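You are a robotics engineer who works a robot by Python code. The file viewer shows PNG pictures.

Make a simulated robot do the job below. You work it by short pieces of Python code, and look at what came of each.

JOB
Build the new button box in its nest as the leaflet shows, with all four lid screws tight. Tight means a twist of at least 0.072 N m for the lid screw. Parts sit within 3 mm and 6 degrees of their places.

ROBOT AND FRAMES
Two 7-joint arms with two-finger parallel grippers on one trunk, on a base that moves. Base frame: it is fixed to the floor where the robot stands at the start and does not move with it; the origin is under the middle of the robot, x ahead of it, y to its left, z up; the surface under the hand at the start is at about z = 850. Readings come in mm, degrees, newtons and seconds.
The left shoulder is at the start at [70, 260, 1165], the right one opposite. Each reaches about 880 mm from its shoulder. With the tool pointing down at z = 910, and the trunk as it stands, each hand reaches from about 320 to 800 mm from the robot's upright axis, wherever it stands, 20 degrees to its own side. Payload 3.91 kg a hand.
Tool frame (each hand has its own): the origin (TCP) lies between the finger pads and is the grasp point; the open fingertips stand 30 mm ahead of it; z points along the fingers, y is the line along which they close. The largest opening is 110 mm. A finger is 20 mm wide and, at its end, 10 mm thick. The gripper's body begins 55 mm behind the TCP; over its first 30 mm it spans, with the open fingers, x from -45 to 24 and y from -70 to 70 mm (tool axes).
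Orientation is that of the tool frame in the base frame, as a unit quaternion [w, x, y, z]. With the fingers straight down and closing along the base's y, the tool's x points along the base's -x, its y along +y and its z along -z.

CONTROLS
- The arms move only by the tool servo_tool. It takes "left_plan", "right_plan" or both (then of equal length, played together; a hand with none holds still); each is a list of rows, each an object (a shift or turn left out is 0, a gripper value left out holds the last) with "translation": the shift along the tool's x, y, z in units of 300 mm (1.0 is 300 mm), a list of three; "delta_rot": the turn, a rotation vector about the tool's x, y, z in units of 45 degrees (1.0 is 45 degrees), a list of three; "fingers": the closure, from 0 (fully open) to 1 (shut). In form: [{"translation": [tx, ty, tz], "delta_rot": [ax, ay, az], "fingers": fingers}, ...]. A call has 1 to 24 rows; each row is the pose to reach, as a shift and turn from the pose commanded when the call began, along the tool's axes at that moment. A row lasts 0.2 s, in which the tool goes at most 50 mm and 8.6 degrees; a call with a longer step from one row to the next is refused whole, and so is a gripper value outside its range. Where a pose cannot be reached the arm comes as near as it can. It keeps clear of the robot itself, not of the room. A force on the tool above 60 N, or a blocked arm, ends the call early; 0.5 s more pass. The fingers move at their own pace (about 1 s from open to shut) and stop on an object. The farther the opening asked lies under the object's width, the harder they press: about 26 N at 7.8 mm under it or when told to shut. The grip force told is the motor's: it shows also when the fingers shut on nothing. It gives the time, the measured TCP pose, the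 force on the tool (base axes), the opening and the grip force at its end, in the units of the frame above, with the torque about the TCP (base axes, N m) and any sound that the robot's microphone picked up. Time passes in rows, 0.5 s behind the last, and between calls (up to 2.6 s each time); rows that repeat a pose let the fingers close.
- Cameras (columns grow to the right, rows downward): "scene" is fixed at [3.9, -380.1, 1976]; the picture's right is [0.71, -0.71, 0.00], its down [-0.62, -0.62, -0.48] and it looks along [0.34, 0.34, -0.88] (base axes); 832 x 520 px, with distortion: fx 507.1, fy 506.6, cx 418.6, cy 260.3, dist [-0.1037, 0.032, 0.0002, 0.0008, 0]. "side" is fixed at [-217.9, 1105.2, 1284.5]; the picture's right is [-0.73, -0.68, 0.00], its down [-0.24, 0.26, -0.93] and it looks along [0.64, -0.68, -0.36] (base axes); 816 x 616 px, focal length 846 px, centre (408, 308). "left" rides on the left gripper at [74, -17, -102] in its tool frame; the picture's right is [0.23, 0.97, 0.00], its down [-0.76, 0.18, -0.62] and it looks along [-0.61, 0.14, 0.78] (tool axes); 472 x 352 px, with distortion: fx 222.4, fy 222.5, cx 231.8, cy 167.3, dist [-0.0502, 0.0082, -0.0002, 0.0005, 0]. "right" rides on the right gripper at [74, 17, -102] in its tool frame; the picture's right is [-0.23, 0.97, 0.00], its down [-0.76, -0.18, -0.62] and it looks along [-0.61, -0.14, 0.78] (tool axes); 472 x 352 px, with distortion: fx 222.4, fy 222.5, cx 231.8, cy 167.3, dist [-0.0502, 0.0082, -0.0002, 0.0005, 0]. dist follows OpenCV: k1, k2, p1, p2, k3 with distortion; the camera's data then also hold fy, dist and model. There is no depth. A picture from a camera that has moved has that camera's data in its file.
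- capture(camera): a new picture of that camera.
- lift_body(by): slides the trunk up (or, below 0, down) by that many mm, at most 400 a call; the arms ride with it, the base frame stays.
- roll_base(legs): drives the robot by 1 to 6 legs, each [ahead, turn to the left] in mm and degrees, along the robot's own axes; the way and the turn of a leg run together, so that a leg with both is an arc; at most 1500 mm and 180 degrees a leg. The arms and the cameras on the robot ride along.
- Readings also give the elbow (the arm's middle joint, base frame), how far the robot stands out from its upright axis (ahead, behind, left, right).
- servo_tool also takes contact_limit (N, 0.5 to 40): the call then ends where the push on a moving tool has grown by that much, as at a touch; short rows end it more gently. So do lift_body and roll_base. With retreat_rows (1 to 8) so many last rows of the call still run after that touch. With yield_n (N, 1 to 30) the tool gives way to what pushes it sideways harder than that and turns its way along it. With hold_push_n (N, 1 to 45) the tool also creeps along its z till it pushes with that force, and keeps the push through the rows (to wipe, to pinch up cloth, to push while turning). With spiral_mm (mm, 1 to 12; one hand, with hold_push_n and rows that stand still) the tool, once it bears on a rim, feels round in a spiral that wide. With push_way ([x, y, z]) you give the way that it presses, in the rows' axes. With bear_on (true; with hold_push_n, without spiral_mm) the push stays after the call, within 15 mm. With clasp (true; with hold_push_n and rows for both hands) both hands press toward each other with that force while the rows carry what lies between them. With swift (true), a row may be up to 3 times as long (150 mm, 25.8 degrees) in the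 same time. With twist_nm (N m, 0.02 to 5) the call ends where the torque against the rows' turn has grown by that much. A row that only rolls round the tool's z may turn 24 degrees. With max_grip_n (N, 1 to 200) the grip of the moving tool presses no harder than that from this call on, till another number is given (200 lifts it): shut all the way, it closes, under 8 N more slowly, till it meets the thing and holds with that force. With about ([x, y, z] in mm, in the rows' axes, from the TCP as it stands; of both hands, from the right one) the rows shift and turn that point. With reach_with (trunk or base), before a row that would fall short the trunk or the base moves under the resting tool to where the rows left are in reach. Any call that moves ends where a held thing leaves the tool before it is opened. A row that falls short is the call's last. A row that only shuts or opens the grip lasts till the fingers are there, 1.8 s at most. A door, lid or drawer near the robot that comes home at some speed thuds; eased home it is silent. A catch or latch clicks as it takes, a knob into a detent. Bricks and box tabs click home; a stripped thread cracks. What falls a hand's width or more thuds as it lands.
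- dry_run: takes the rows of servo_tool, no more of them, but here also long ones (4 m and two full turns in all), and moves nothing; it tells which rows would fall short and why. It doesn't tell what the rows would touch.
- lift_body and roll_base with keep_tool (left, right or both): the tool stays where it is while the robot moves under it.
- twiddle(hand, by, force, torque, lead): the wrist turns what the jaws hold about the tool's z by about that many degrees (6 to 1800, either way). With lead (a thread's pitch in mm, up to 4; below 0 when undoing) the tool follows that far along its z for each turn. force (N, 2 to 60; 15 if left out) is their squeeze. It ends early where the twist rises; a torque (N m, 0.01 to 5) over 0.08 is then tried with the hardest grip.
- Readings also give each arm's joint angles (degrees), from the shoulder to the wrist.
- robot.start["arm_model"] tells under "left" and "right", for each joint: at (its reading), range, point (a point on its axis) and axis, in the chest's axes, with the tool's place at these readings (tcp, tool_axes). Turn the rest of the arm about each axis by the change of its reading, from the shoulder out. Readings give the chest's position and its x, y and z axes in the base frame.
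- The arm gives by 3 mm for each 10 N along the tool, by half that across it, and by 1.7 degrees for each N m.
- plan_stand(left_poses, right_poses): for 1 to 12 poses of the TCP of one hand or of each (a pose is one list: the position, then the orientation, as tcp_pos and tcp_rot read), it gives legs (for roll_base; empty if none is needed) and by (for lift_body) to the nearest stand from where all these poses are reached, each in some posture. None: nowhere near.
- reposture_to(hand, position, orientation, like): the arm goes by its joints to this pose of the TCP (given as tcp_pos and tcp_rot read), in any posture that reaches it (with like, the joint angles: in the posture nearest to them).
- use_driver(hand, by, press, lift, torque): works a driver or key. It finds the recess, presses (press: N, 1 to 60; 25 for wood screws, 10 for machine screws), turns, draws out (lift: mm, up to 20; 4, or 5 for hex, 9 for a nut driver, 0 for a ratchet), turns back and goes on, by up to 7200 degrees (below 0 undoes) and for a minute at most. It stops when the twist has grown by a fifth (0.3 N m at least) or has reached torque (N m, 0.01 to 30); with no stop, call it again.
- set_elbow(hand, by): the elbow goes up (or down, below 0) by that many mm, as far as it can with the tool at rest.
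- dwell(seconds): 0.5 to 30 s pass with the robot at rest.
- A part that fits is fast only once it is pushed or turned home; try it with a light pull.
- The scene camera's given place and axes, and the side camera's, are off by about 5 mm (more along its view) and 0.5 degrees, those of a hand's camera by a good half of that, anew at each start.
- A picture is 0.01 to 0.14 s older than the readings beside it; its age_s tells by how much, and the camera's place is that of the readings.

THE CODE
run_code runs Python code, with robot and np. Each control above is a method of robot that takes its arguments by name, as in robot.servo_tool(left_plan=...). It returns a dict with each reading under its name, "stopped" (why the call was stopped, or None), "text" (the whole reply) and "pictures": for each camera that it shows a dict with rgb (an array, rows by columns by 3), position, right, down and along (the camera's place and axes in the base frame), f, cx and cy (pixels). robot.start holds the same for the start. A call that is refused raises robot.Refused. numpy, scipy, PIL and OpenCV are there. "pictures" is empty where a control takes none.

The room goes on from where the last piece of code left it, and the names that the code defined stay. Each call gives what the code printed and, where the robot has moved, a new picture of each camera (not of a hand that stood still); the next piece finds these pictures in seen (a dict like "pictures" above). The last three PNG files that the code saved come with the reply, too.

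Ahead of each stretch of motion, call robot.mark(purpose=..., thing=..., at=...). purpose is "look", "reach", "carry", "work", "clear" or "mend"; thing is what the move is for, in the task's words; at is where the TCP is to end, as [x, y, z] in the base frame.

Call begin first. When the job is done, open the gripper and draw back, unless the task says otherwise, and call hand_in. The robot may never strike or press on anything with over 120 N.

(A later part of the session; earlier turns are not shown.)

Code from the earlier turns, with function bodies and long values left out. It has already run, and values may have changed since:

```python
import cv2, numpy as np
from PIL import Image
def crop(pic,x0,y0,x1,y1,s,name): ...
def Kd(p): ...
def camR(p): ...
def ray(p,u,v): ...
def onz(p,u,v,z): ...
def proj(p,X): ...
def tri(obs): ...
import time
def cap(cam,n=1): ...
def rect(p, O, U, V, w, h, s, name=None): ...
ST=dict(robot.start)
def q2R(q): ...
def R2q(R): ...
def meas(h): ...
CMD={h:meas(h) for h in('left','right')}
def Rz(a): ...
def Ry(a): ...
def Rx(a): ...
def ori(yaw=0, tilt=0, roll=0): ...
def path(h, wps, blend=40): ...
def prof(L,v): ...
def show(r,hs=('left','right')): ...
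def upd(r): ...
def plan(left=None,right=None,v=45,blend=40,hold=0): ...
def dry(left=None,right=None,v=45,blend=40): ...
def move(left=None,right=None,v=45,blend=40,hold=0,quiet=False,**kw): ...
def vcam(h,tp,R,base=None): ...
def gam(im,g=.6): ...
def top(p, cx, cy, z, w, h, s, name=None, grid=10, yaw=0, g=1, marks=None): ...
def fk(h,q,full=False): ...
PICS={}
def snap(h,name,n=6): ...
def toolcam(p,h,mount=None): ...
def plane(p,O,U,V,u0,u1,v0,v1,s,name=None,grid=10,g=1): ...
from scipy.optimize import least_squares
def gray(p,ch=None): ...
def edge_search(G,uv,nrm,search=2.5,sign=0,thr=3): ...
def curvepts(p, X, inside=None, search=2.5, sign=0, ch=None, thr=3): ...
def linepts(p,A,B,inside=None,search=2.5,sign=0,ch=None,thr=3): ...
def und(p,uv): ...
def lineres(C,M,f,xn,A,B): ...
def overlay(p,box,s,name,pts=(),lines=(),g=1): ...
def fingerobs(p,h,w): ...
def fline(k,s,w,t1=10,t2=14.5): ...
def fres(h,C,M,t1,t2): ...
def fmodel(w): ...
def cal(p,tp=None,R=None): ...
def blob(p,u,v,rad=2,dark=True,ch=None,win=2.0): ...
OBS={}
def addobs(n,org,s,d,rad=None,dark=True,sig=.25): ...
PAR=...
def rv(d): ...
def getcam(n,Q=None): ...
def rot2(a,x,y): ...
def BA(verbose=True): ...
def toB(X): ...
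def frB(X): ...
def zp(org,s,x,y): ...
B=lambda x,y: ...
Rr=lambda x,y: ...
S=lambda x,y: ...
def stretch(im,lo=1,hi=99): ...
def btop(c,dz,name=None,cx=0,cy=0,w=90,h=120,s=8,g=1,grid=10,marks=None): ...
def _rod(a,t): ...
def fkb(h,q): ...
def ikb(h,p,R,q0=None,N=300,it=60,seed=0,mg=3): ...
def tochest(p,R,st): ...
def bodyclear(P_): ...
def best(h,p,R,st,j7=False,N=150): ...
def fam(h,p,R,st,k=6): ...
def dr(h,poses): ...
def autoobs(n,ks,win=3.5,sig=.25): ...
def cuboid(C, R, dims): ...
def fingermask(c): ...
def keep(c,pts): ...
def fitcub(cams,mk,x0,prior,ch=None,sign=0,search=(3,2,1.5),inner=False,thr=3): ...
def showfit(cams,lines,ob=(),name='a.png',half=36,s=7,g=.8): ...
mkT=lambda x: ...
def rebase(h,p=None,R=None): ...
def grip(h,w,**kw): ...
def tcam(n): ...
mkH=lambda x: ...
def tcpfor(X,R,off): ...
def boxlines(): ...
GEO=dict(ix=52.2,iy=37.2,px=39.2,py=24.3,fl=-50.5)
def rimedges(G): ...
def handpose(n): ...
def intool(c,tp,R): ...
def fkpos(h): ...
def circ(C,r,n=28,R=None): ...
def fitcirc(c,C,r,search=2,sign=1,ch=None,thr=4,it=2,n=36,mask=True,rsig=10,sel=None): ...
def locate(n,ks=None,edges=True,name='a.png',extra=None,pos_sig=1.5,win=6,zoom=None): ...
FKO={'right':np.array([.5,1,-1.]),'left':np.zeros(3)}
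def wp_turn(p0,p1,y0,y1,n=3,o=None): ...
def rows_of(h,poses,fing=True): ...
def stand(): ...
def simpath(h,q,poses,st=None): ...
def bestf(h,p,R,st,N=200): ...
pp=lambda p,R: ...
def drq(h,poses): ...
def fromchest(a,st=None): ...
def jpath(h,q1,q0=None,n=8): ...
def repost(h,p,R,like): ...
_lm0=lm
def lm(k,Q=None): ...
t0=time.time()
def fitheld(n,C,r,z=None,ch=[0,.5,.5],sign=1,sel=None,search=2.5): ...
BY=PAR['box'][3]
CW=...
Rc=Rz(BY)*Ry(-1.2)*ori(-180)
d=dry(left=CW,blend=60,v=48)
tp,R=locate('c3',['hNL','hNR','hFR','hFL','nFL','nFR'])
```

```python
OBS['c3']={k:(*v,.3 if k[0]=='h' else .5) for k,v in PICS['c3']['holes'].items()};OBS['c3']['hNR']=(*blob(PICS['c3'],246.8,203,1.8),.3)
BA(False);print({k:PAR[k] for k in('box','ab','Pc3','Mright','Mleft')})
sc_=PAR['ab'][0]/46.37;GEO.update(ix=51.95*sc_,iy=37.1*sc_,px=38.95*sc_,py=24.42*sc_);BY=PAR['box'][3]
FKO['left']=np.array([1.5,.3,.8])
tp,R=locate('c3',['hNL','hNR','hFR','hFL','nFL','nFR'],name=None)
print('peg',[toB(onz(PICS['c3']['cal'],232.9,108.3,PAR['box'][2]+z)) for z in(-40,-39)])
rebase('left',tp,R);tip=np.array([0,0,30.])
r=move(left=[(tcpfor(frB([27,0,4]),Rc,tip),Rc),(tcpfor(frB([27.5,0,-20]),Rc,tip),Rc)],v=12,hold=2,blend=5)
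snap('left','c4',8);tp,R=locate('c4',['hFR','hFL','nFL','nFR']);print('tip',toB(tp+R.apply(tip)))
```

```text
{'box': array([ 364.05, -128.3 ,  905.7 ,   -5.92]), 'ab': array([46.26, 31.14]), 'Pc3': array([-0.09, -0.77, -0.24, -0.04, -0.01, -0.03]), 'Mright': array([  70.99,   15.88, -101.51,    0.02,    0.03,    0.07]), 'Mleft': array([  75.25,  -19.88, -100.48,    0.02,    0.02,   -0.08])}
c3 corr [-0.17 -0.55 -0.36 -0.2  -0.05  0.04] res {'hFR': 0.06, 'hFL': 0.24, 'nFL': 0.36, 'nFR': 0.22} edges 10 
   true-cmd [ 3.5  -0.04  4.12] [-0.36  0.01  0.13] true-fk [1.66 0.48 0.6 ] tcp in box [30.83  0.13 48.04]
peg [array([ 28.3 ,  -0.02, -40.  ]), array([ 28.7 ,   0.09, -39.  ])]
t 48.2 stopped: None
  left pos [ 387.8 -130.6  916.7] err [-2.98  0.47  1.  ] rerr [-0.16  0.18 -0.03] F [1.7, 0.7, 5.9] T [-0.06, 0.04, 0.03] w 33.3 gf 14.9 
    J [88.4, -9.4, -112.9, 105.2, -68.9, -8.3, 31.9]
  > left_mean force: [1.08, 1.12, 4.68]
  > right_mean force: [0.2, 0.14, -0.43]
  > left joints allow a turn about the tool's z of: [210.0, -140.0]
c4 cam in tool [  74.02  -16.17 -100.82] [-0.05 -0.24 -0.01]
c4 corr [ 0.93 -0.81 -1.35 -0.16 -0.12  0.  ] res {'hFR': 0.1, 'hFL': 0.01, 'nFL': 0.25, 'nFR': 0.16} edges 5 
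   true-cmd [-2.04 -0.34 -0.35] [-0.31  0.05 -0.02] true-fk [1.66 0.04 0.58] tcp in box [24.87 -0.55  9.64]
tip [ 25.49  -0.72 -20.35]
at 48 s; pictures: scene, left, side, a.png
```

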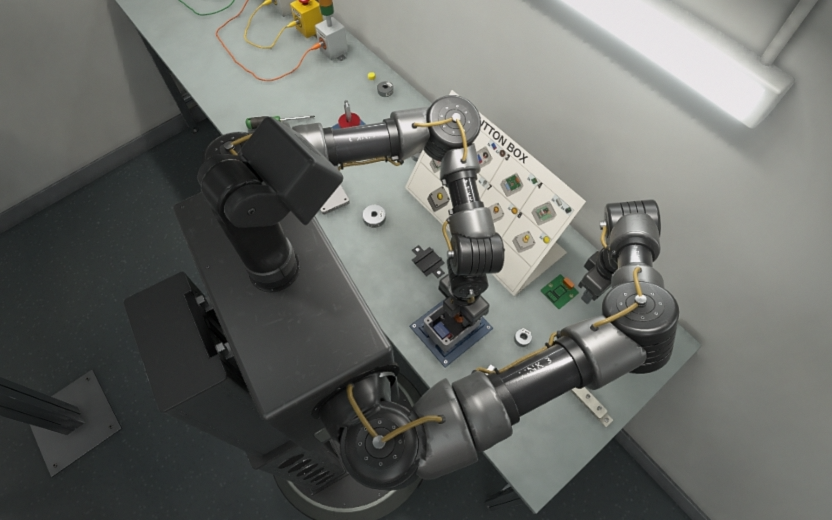

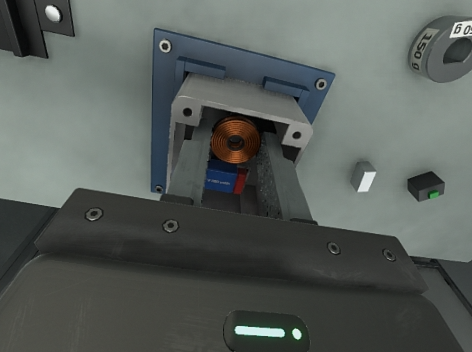

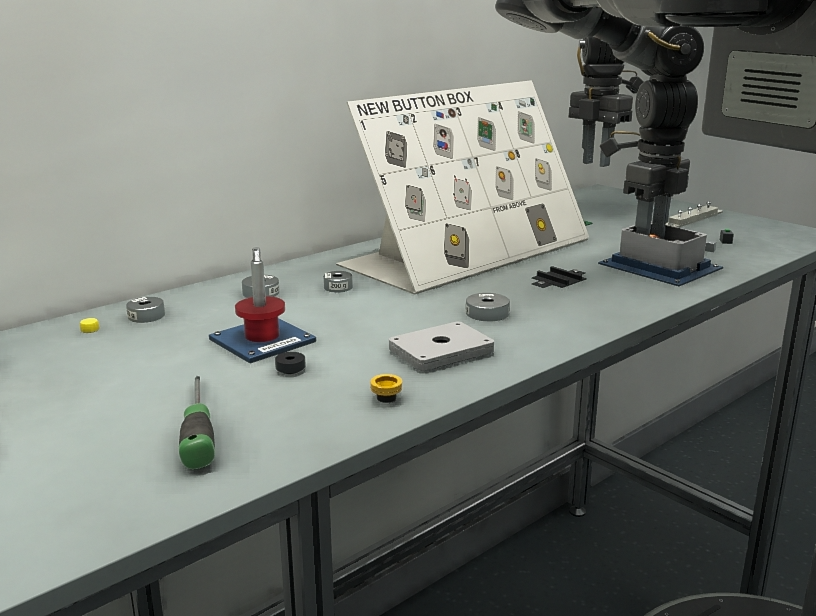

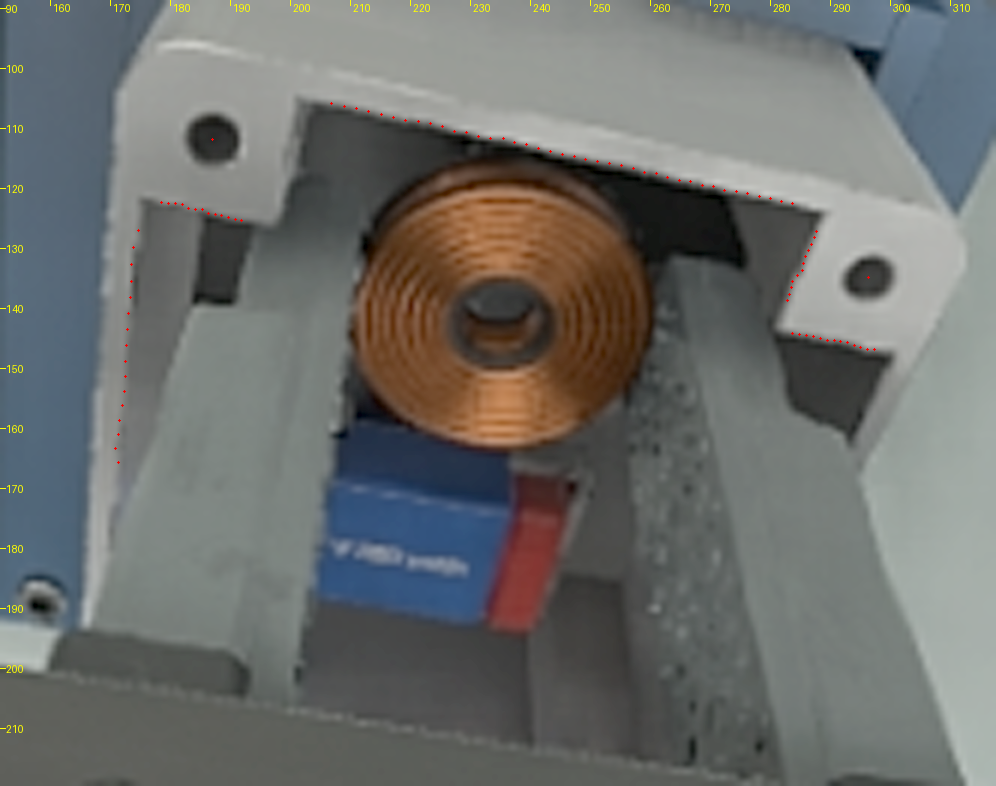

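```python
rebase('left',tp+[0,0,-1.2],Rc)
r=move(left=[(tcpfor(frB([26.2,-.5,-19]),Rc,tip),Rc),(tcpfor(frB([28,0,-19]),Rc,tip),Rc),(tcpfor(frB([28.1,0,-26]),Rc,tip),Rc)],v=3,hold=2,blend=1,contact_limit=8)
snap('left','c5',8);tp,R=locate('c5',['hFR','hFL','nFL','nFR']);print('tip',toB(tp+R.apply(tip)))
```

```text
t 50.0 stopped: None
  left pos [ 390.9 -131.1  909.7] err [-0.47  0.03  0.  ] rerr [ 0.08  0.28 -0.25] F [0.5, -0.8, -0.6] T [-0.03, -0.01, 0.01] w 33.3 gf 15.3 
    J [87.8, -9.2, -113.4, 104.2, -68.6, -8.5, 30.8]
  > left_mean force: [-0.11, 0.0, -0.09]
  > right_mean force: [0.01, -0.11, 0.06]
  > left joints allow a turn about the tool's z of: [210.0, -140.0]
c5 cam in tool [  72.49  -16.52 -102.44] [-0.02 -0.07 -0.1 ]
c5 corr [ 0.95 -0.02 -0.19 -0.23 -0.27  0.22] res {'hFR': 0.05, 'hFL': 0.2, 'nFL': 0.52, 'nFR': 0.3} edges 5 
   true-cmd [ 0.48  0.01 -0.19] [-0.15  0.01 -0.03] true-fk [ 1.12 -0.03  0.69] tcp in box [27.94  0.06  3.8 ]
tip [ 28.58  -0.02 -26.19]
at 50 s; pictures: scene, left, side, a.png
```

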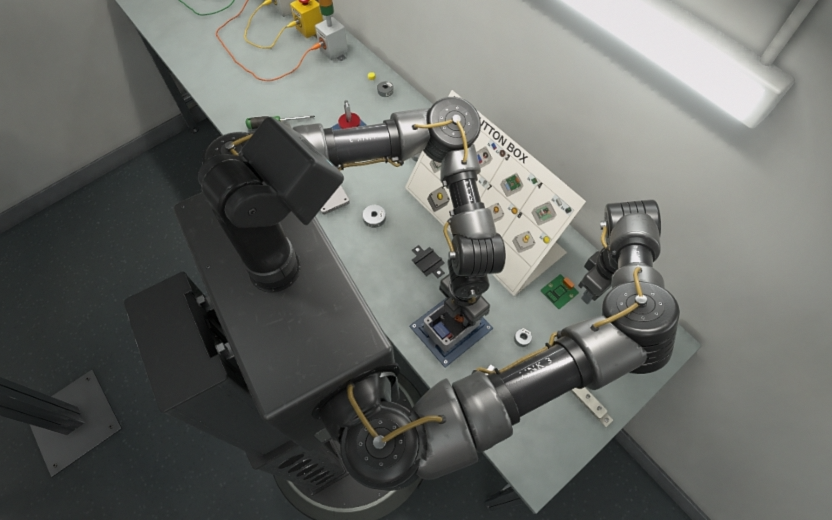

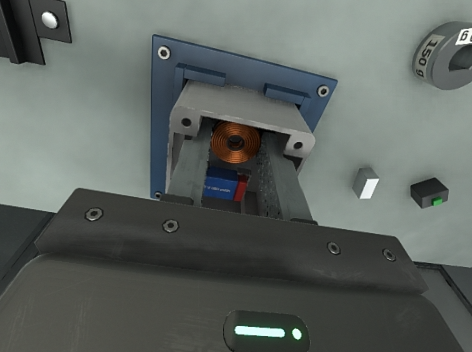

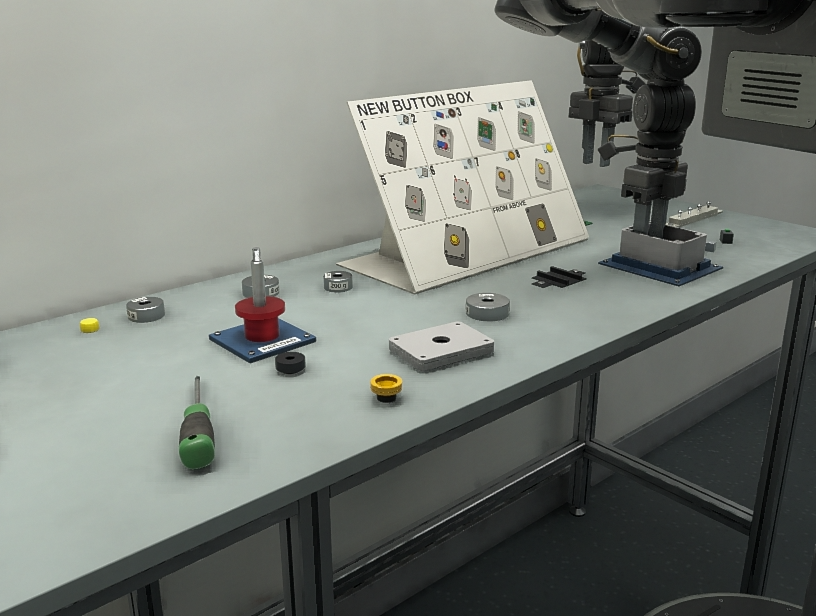

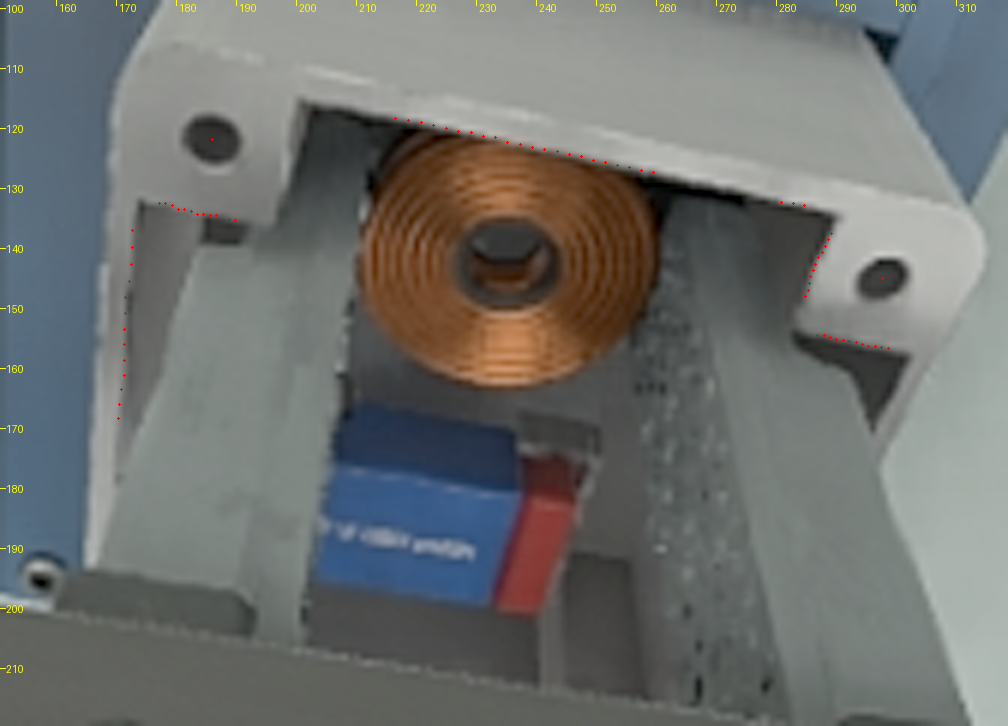

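```python
r=move(left=[(CMD['left'][0]+[0,0,-23],Rc)],v=3,hold=2,contact_limit=7)
snap('left','c6',8);tp,R=locate('c6',['hFR','hFL','nFL','nFR']);print('tip',toB(tp+R.apply(tip)))
```

```text
t 52.6 stopped: None
  left pos [ 391.  -131.7  889.5] err [-0.37 -0.57  2.8 ] rerr [-0.04  0.17 -0.02] F [1.7, -0.3, 5.9] T [0.04, -0.02, -0.02] w 33.3 gf 14.9 
    J [85.4, -9.7, -115.1, 101.9, -67.6, -10.3, 29.1]
  > left_mean force: [1.29, -0.4, 6.13]
  > right_mean force: [-0.06, -0.15, 0.11]
  > left joints allow a turn about the tool's z of: [210.0, -140.0]
c6 cam in tool [  71.89  -16.75 -102.54] [ 0.08 -0.01  0.06]
c6 corr [ 0.68 -0.11 -0.68 -0.09  0.06  0.06] res {'hFR': 0.79, 'hFL': 0.98, 'nFL': 0.04, 'nFR': 0.31} edges 3 
   true-cmd [ 0.31 -0.68  2.12] [-0.13  0.23  0.03] true-fk [1.88 0.1  0.16] tcp in box [ 27.85  -0.64 -16.89]
tip [ 28.37  -0.72 -46.88]
at 53 s; pictures: scene, left, side, a.png
```

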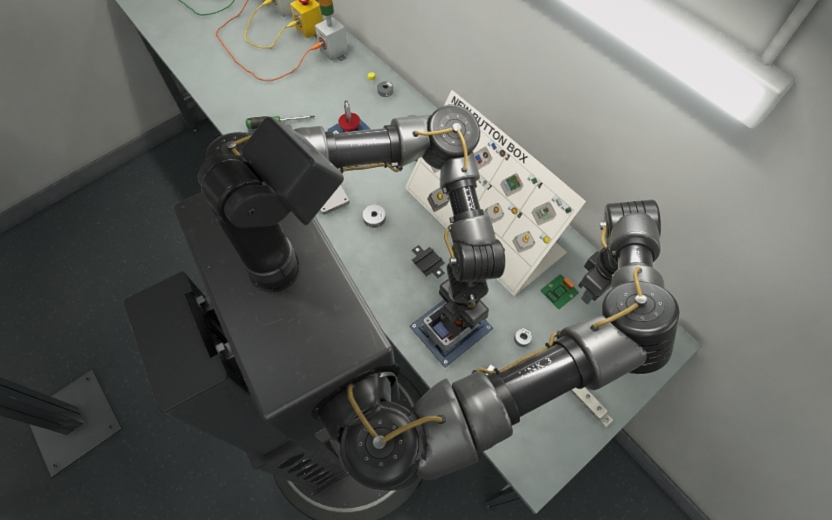

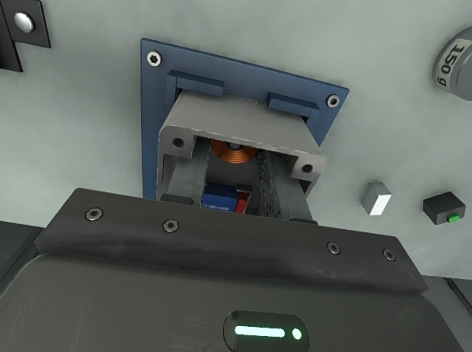

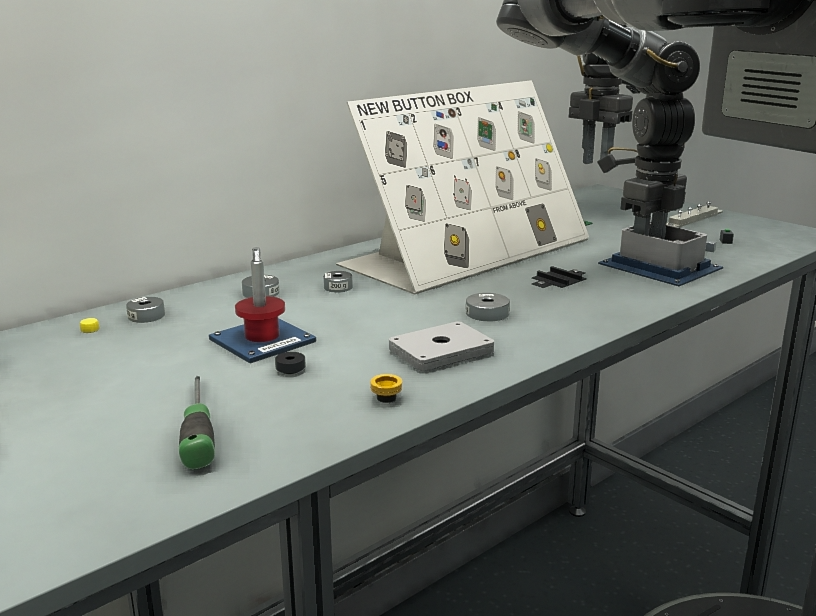

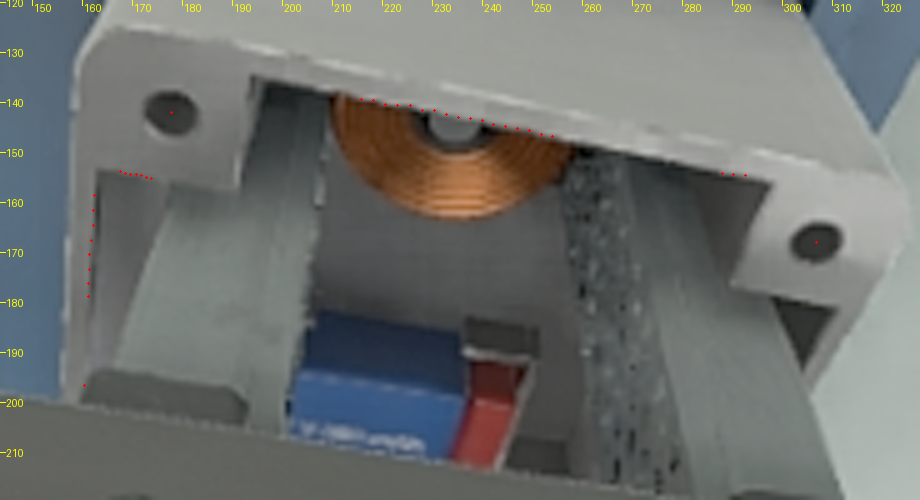

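```python
robot.mark(purpose='clear',thing='coil',at=frB([28,0,62]).tolist())
p0=CMD['left'][0]
r=move(left=[(p0+[0,0,2],Rc,38.5)],hold=1,quiet=True)
r=move(left=[(p0+[-.3,0,25],Rc),(p0+[-1,0,55],Rc,38.5),(p0+[-1,3,85],Rc,60)],v=20,blend=5)
snap('left','c7',8);tp,R=locate('c7',['hFR','hFL','hNR','hNL','nFL','nFR'],name=None);c=PICS['c7']['cal']
E,_=cuboid(frB([-27.6,0,-49.8]),Rz(BY),[23.6,43.4,13.8])
overlay(c,(180,70,290,190),8,'a.png',[],[e[:2] for e in E]+[circ(frB([27.6,0,-42]),16.7)],.8);
```

```text
t 55.1 stopped: None
  left pos [ 390.3 -129.1  972.1] err [-0.07 -0.97  0.4 ] rerr [ 0.18  0.04 -0.02] F [-0.7, -0.3, -0.9] T [-0.02, -0.01, -0.02] w 59.9 gf 0.0 
    J [97.6, -8.6, -108.9, 111.1, -69.4, -0.8, 36.6]
  > left joints allow a turn about the tool's z of: [210.0, -130.0]
c7 cam in tool [  73.89  -17.97 -101.6 ] [-0.12 -0.12 -0.  ]
c7 corr [ 1.64 -0.3  -0.74  0.01  0.48 -0.26] res {'hFR': 0.3, 'hFL': 0.22, 'hNR': 0.12, 'hNL': 0.11, 'nFL': 0.4, 'nFR': 0.45} edges 12 
   true-cmd [ 1.56 -1.27 -0.33] [ 0.19  0.53 -0.29] true-fk [ 3.27  0.98 -1.68] tcp in box [27.85  1.78 65.66]
at 55 s; pictures: scene, left, side, a.png
```

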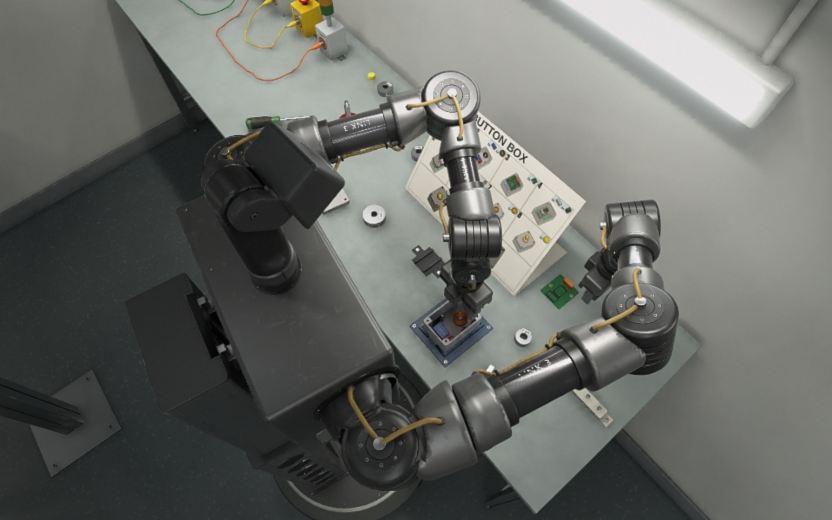

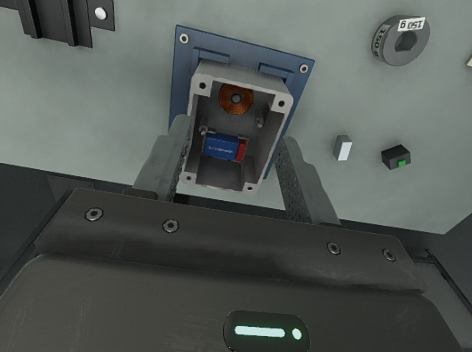

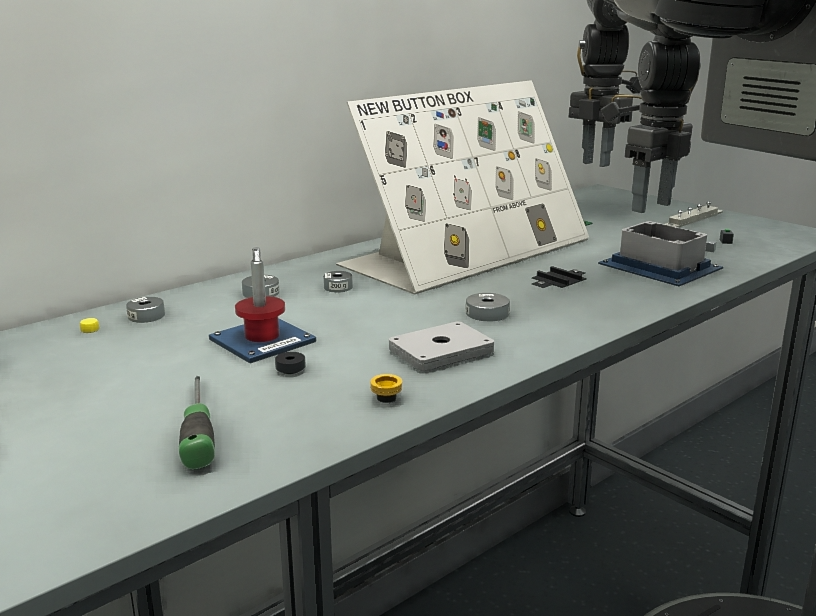

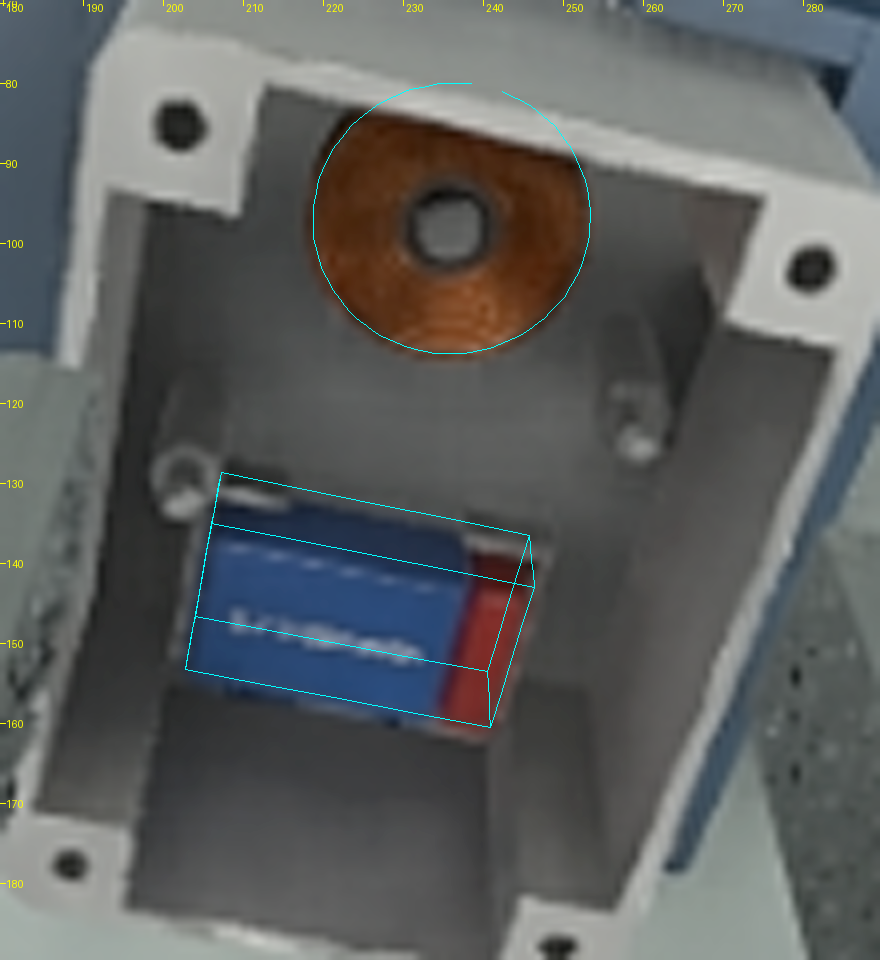

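```python
tp,R=locate('c7',['hFR','hFL','hNR','hNL'],name=None);c=PICS['c7']['cal']
for k in('nFL','nFR'): print(k,toB(onz(c,*blob(c,*proj(c,lm(k))[0],1.5,win=3),lm(k)[2]))-toB(lm(k)))
PICS['g9']['fk']=PICS['g8']['fk'];locate('g9',['hNL','hFL'],name=None);c9=PICS['g9']['cal']
mkB=lambda x:(frB(x[:3]),Rz(BY)*rv(x[3:6]),x[6:9])
def topfit(cams,mk,x0,prior,which,ch):
    x=np.array(x0,float);x0=x.copy()
    def edges(x):
        C,R,(l,w,h)=mk(x);V=lambda a,b:C+R.apply([a*l/2,b*w/2,h]);return {'+x':(V(1,-.6),V(1,.8)),'-x':(V(-1,-.6),V(-1,.8)),'+y':(V(-.8,1),V(.8,1)),'-y':(V(-.8,-1),V(.8,-1))},V(0,0)
    for se in(3,2):
        E,cc=edges(x);ob=[]
        for j,c in enumerate(cams):
            for k in which[j]:
                pts=linepts(c,*E[k],cc,se,-1,[1,-1,0] if k=='-y' else [-1,0,1],2)
                if len(pts): ob.append((j,k,und(c,pts),pts))
        def f(x):
            E,_=edges(x);return np.r_[np.concatenate([lineres(cams[j]['position'],camR(cams[j]),222,xn,*E[k]) for j,k,xn,_ in ob])/.8,(x-x0)/prior]
        s=least_squares(f,x,loss='soft_l1');x=s.x
    print(x,np.sqrt(np.diag(np.linalg.pinv(s.jac.T@s.jac))));return x,ob
ims=[]
for cc in(c,c9,getcam('sc4')): ims.append(np.vstack([btop(cc,z,cx=-28,w=60,h=40,s=8,g=.7) for z in(-36,-34,-32)]))
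Image.fromarray(np.hstack(ims)).save('a.png')
# battery's height from its time on the table (two side faces seen)
cams=[getcam(n) for n in('b2','b1','sd2','R0','g1')]
xb2,ob=fitcub(cams,mkT,[275.5,-311.5,849.3,10,23.6,43.4,15],[5,5,.3,5,.2,.2,3],sign=0,ch=[-1,0,1],inner=True);
```

```text
c7 corr [ 1.5  -0.27  0.03 -0.    0.06 -0.27] res {'hFR': 0.1, 'hFL': 0.18, 'hNR': 0.23, 'hNL': 0.12} edges 12 
   true-cmd [ 1.42 -1.24  0.44] [ 0.18  0.11 -0.29] true-fk [ 3.12  1.01 -0.91] tcp in box [27.71  1.79 66.43]
nFL [1.13 0.61 0.  ]
nFR [ 1.16 -0.31  0.  ]
g9 corr [ 1.12  1.32 -0.64 -0.03  0.    0.28] res {'hNL': 0.1, 'hFL': 0.08} edges 7 
   true-cmd [-0.24 -0.18  0.33] [ 0.12  0.05 -0.09] true-fk [0.85 1.74 0.72] tcp in box [-21.58  -0.71  -9.04]
fit [ 275.51 -311.56  849.57    9.85   23.39   43.34   12.8 ] +- [0.04 0.12 0.2  0.21 0.09 0.12 0.2 ] rms px 0.62
at 55 s; pictures: a.png
```

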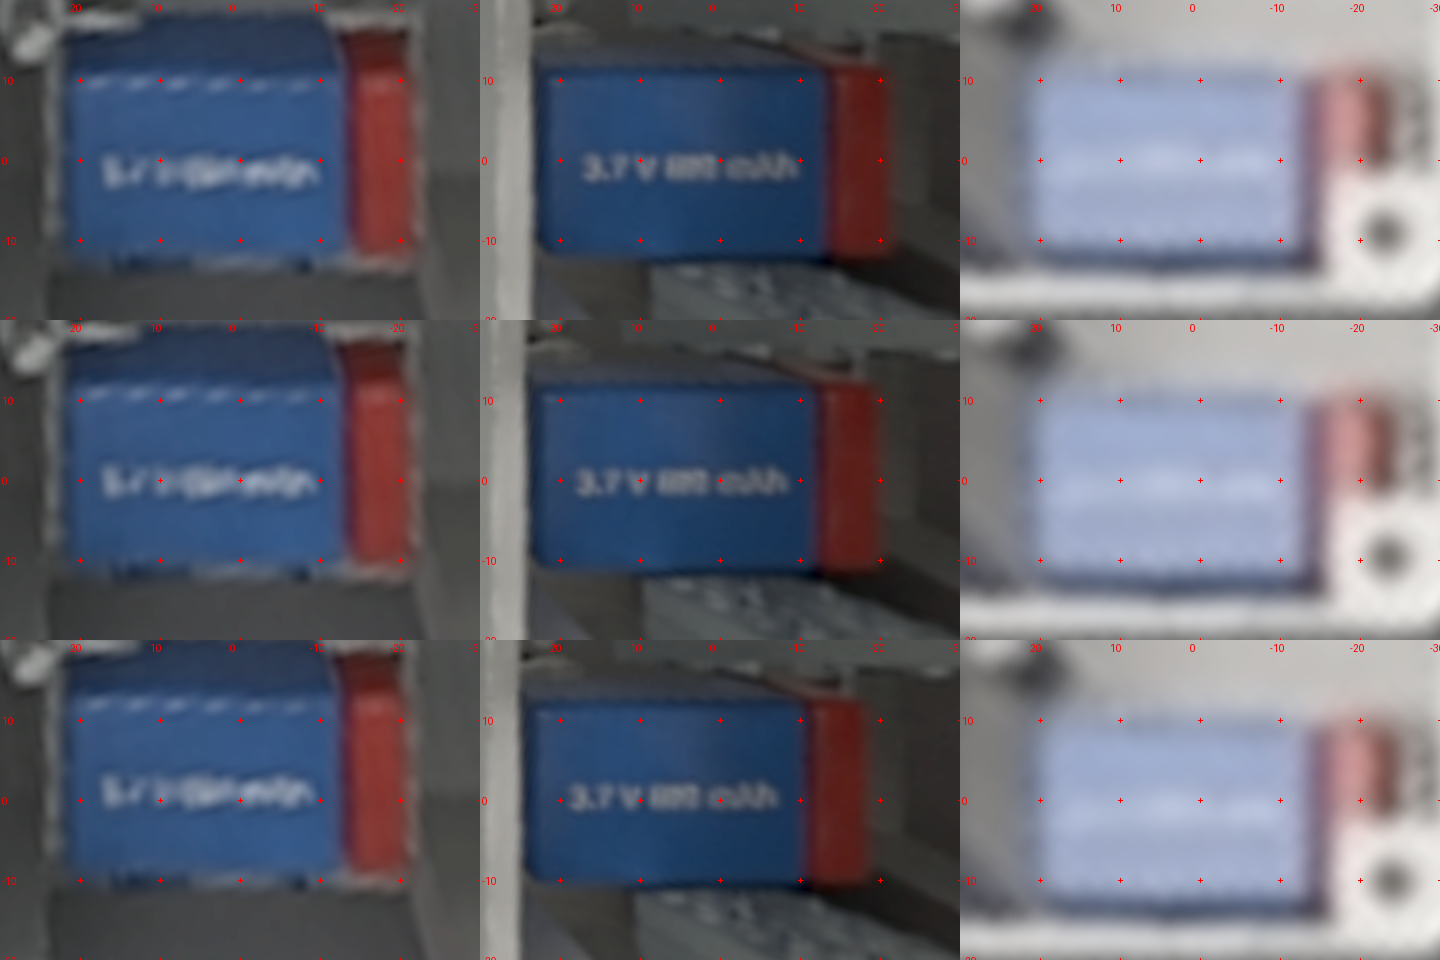

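```python
import copy
PAR0=copy.deepcopy(PAR)
PAR['box']=PAR['box']+np.r_[rot2(BY,-1.1,-.1),.3];BY=PAR['box'][3]
LW=[([465,110,960],ori(-150),85),([435,320,935],ori(-112),100),([406.5,367.6,915],ori(-106),100)]
RW=[([642,-272,945],ori(-276.5),26),([648,-259,905],ori(-276.5),26)]
rebase('left',tp,CMD['left'][1])
d=dry(left=LW,right=RW,blend=60)
assert 'every row' in d['text']
robot.mark(purpose='reach',thing='circuit board',at=[648,-258,885])
r=move(left=LW,right=RW,blend=60,hold=1)
bd1=snap('right','bd1',10);snap('left','ld0',6);print(fkpos('right'))
overlay(bd1,(190,70,370,190),7,'a.png',g=.7)
Image.fromarray(np.hstack([top(getcam(n),622,-255,851,90,100,7,g=.7) for n in('bd0','bd1')])).save('b.png')
```

```text
14 rows: every row is in reach
t 58.6 stopped: None
  left pos [405.9 369.2 915.5] err [-0.6  1.6  0.5] rerr [ 0.09  0.07 -0.1 ] F [0.1, 0.2, -0.1] T [0.0, -0.02, -0.01] w 100.1 gf 0.2 
    J [96.2, 84.4, -126.4, 135.3, -67.4, -20.5, 44.8]
  right pos [ 648.5 -257.7  904.7] err [ 0.5  1.3 -0.3] rerr [0.01 0.16 0.18] F [0.1, 0.0, -0.9] T [-0.04, 0.0, -0.01] w 25.2 gf 0.1 
    J [86.1, -6.6, -122.7, 37.5, -66.1, 22.5, 42.1]
  > left joints allow a turn about the tool's z of: [210.0, -120.0]
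  > right joints allow a turn about the tool's z of: [160.0, -230.0]
bd1 cam in tool [  74.77   17.57 -104.84] [-0.02  0.22  0.17]
ld0 cam in tool [  73.61  -17.11 -103.18] [-0.05 -0.05 -0.01]
[ 646.99 -258.99  906.62]
at 59 s; pictures: scene, right, left, side, a.png, b.png
```

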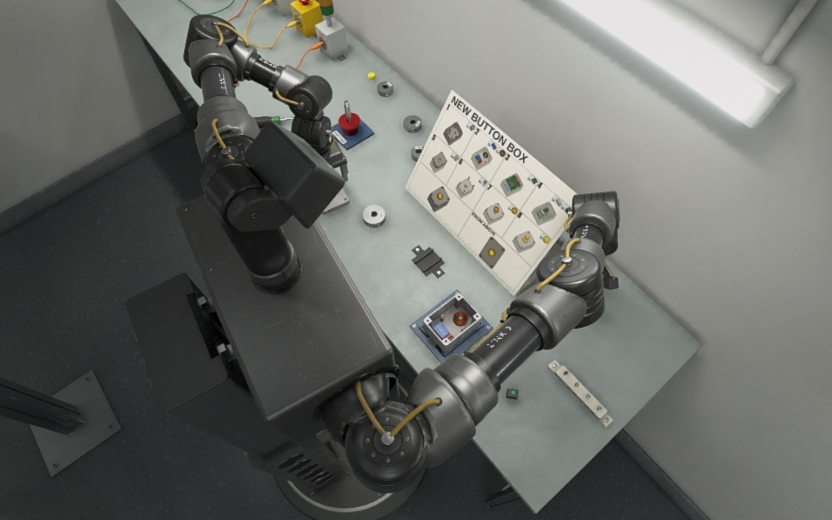

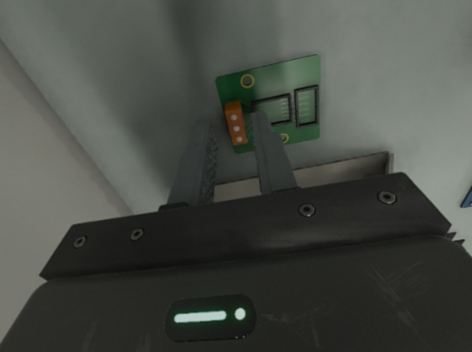

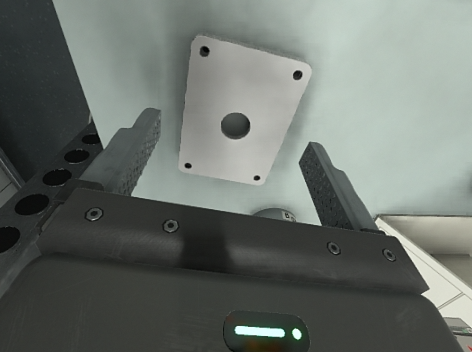

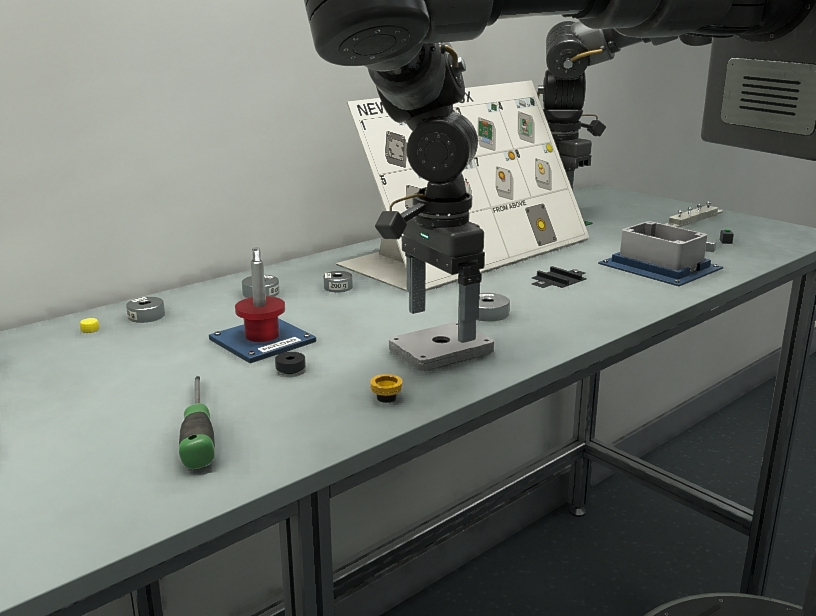

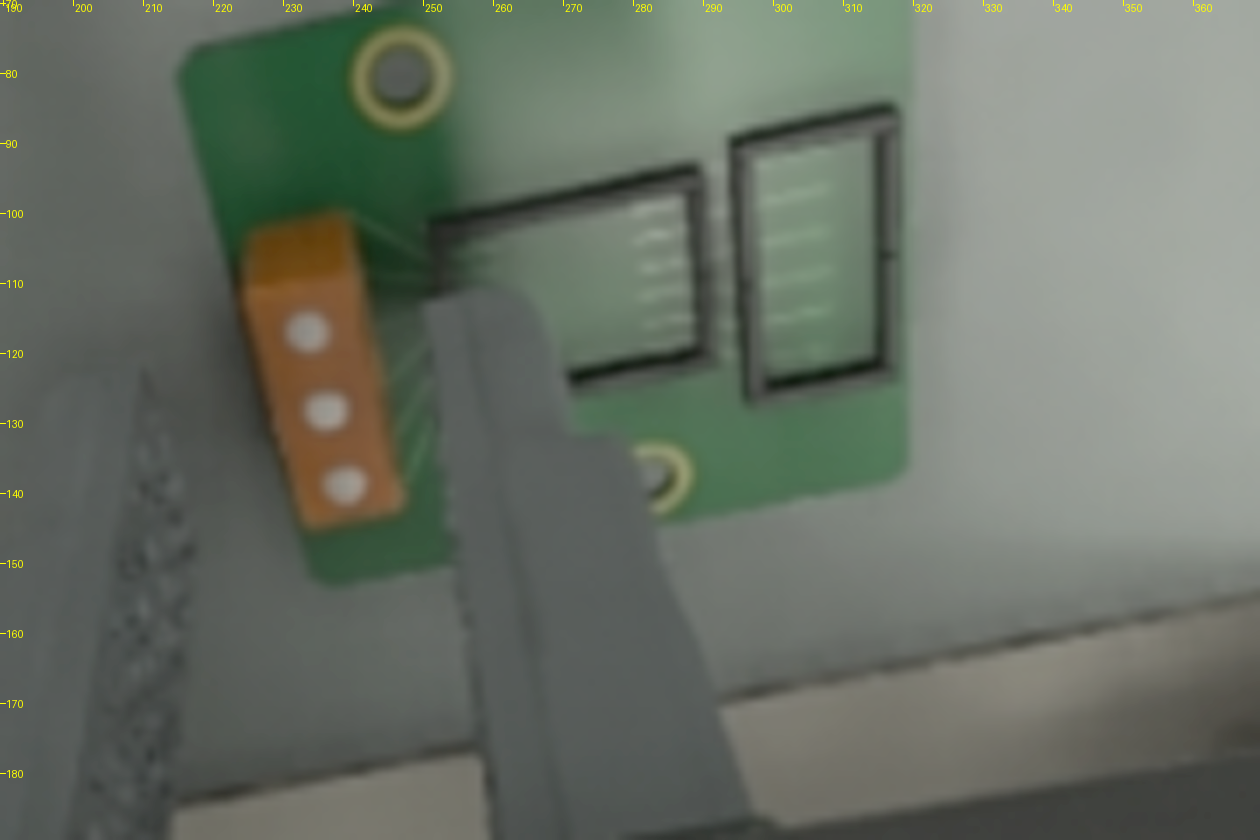

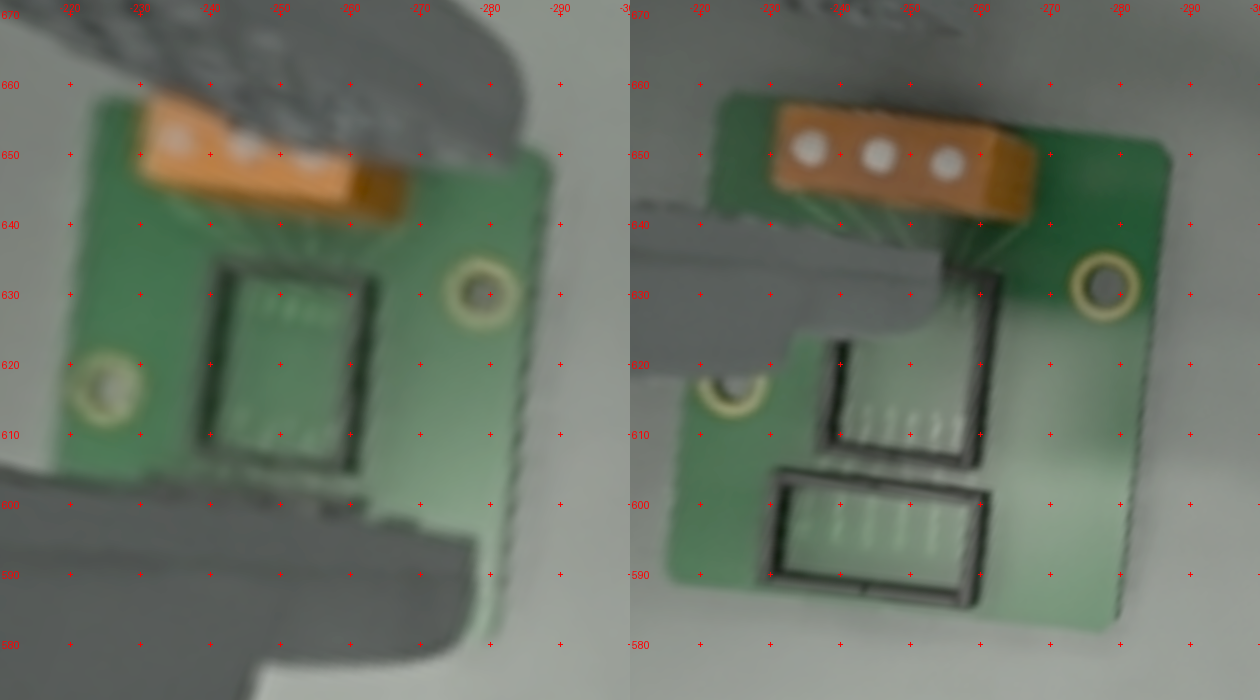

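```python
c=getcam('bd1');ring=[1,0,-.6]
hR=fitcirc(c,[631.2,-277.8,851],4.9,1.2,-1,ch=ring);hL=fitcirc(c,[617.3,-224.5,851],4.9,1.2,-1,ch=ring,rsig=.03);print(hR[:2],hL[:2],np.linalg.norm(hR[0]-hL[0]),fitcirc(c,hR[0],2.8,1.2,1,ch=ring)[:2])
dv=hR[0]-hL[0];byaw=np.degrees(np.arctan2(dv[1],dv[0])-np.arctan2(-51.2,19.7));bO=(hR[0]+hL[0])/2-rot2(byaw,3.95,0);print(byaw,bO)
Image.fromarray(np.hstack([top(c,bO[0],bO[1],z,74,80,6.5,yaw=byaw,g=.7) for z in(851,854,864.8)])).save('a.png')
rebase('right')
T=bO+rot2(byaw,28.4,0);T[2]=887
r=move(right=[(T,ori(byaw-270))],v=10,hold=1)
r=grip('right',0,max_grip_n=200)
bd2=snap('right','bd2',10);overlay(bd2,(190,60,370,190),6,'b.png',g=.7);
```

```text
(array([ 631.05, -277.88,  851.  ]), np.float64(4.949332605190204)) (array([ 617.29, -224.69,  851.  ]), np.float64(4.901055166831377)) 54.939040085485445 (array([ 631.01, -277.92,  851.  ]), np.float64(3.151229719451758))
-6.5409548853810255 [ 620.24 -250.83  851.  ]
t 59.4 stopped: None
  right pos [ 648.6 -254.6  887.4] err [ 0.14 -0.53  0.4 ] rerr [-0.07  0.25  0.22] F [0.3, -0.1, 0.0] T [-0.01, 0.05, -0.01] w 25.2 gf 0.1 
    J [83.8, -8.7, -125.1, 33.0, -64.7, 24.3, 41.2]
  > right joints allow a turn about the tool's z of: [150.0, -230.0]
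t 60.2 stopped: None
  right pos [ 649.1 -253.9  887.1] err [0.64 0.17 0.1 ] rerr [ 0.16 -0.01  0.06] F [0.1, 0.2, 0.0] T [-0.03, 0.01, -0.01] w 9.8 gf 26.7 
    J [83.9, -7.6, -123.7, 34.9, -64.5, 22.7, 41.6]
  > left_mean force: [0.26, -0.2, -0.27]
  > right_mean force: [0.17, -0.23, -0.12]
  > right joints allow a turn about the tool's z of: [150.0, -230.0]
bd2 cam in tool [  74.33   17.2  -103.31] [-0.07 -0.04  0.1 ]
at 60 s; pictures: scene, right, side, a.png, b.png
```

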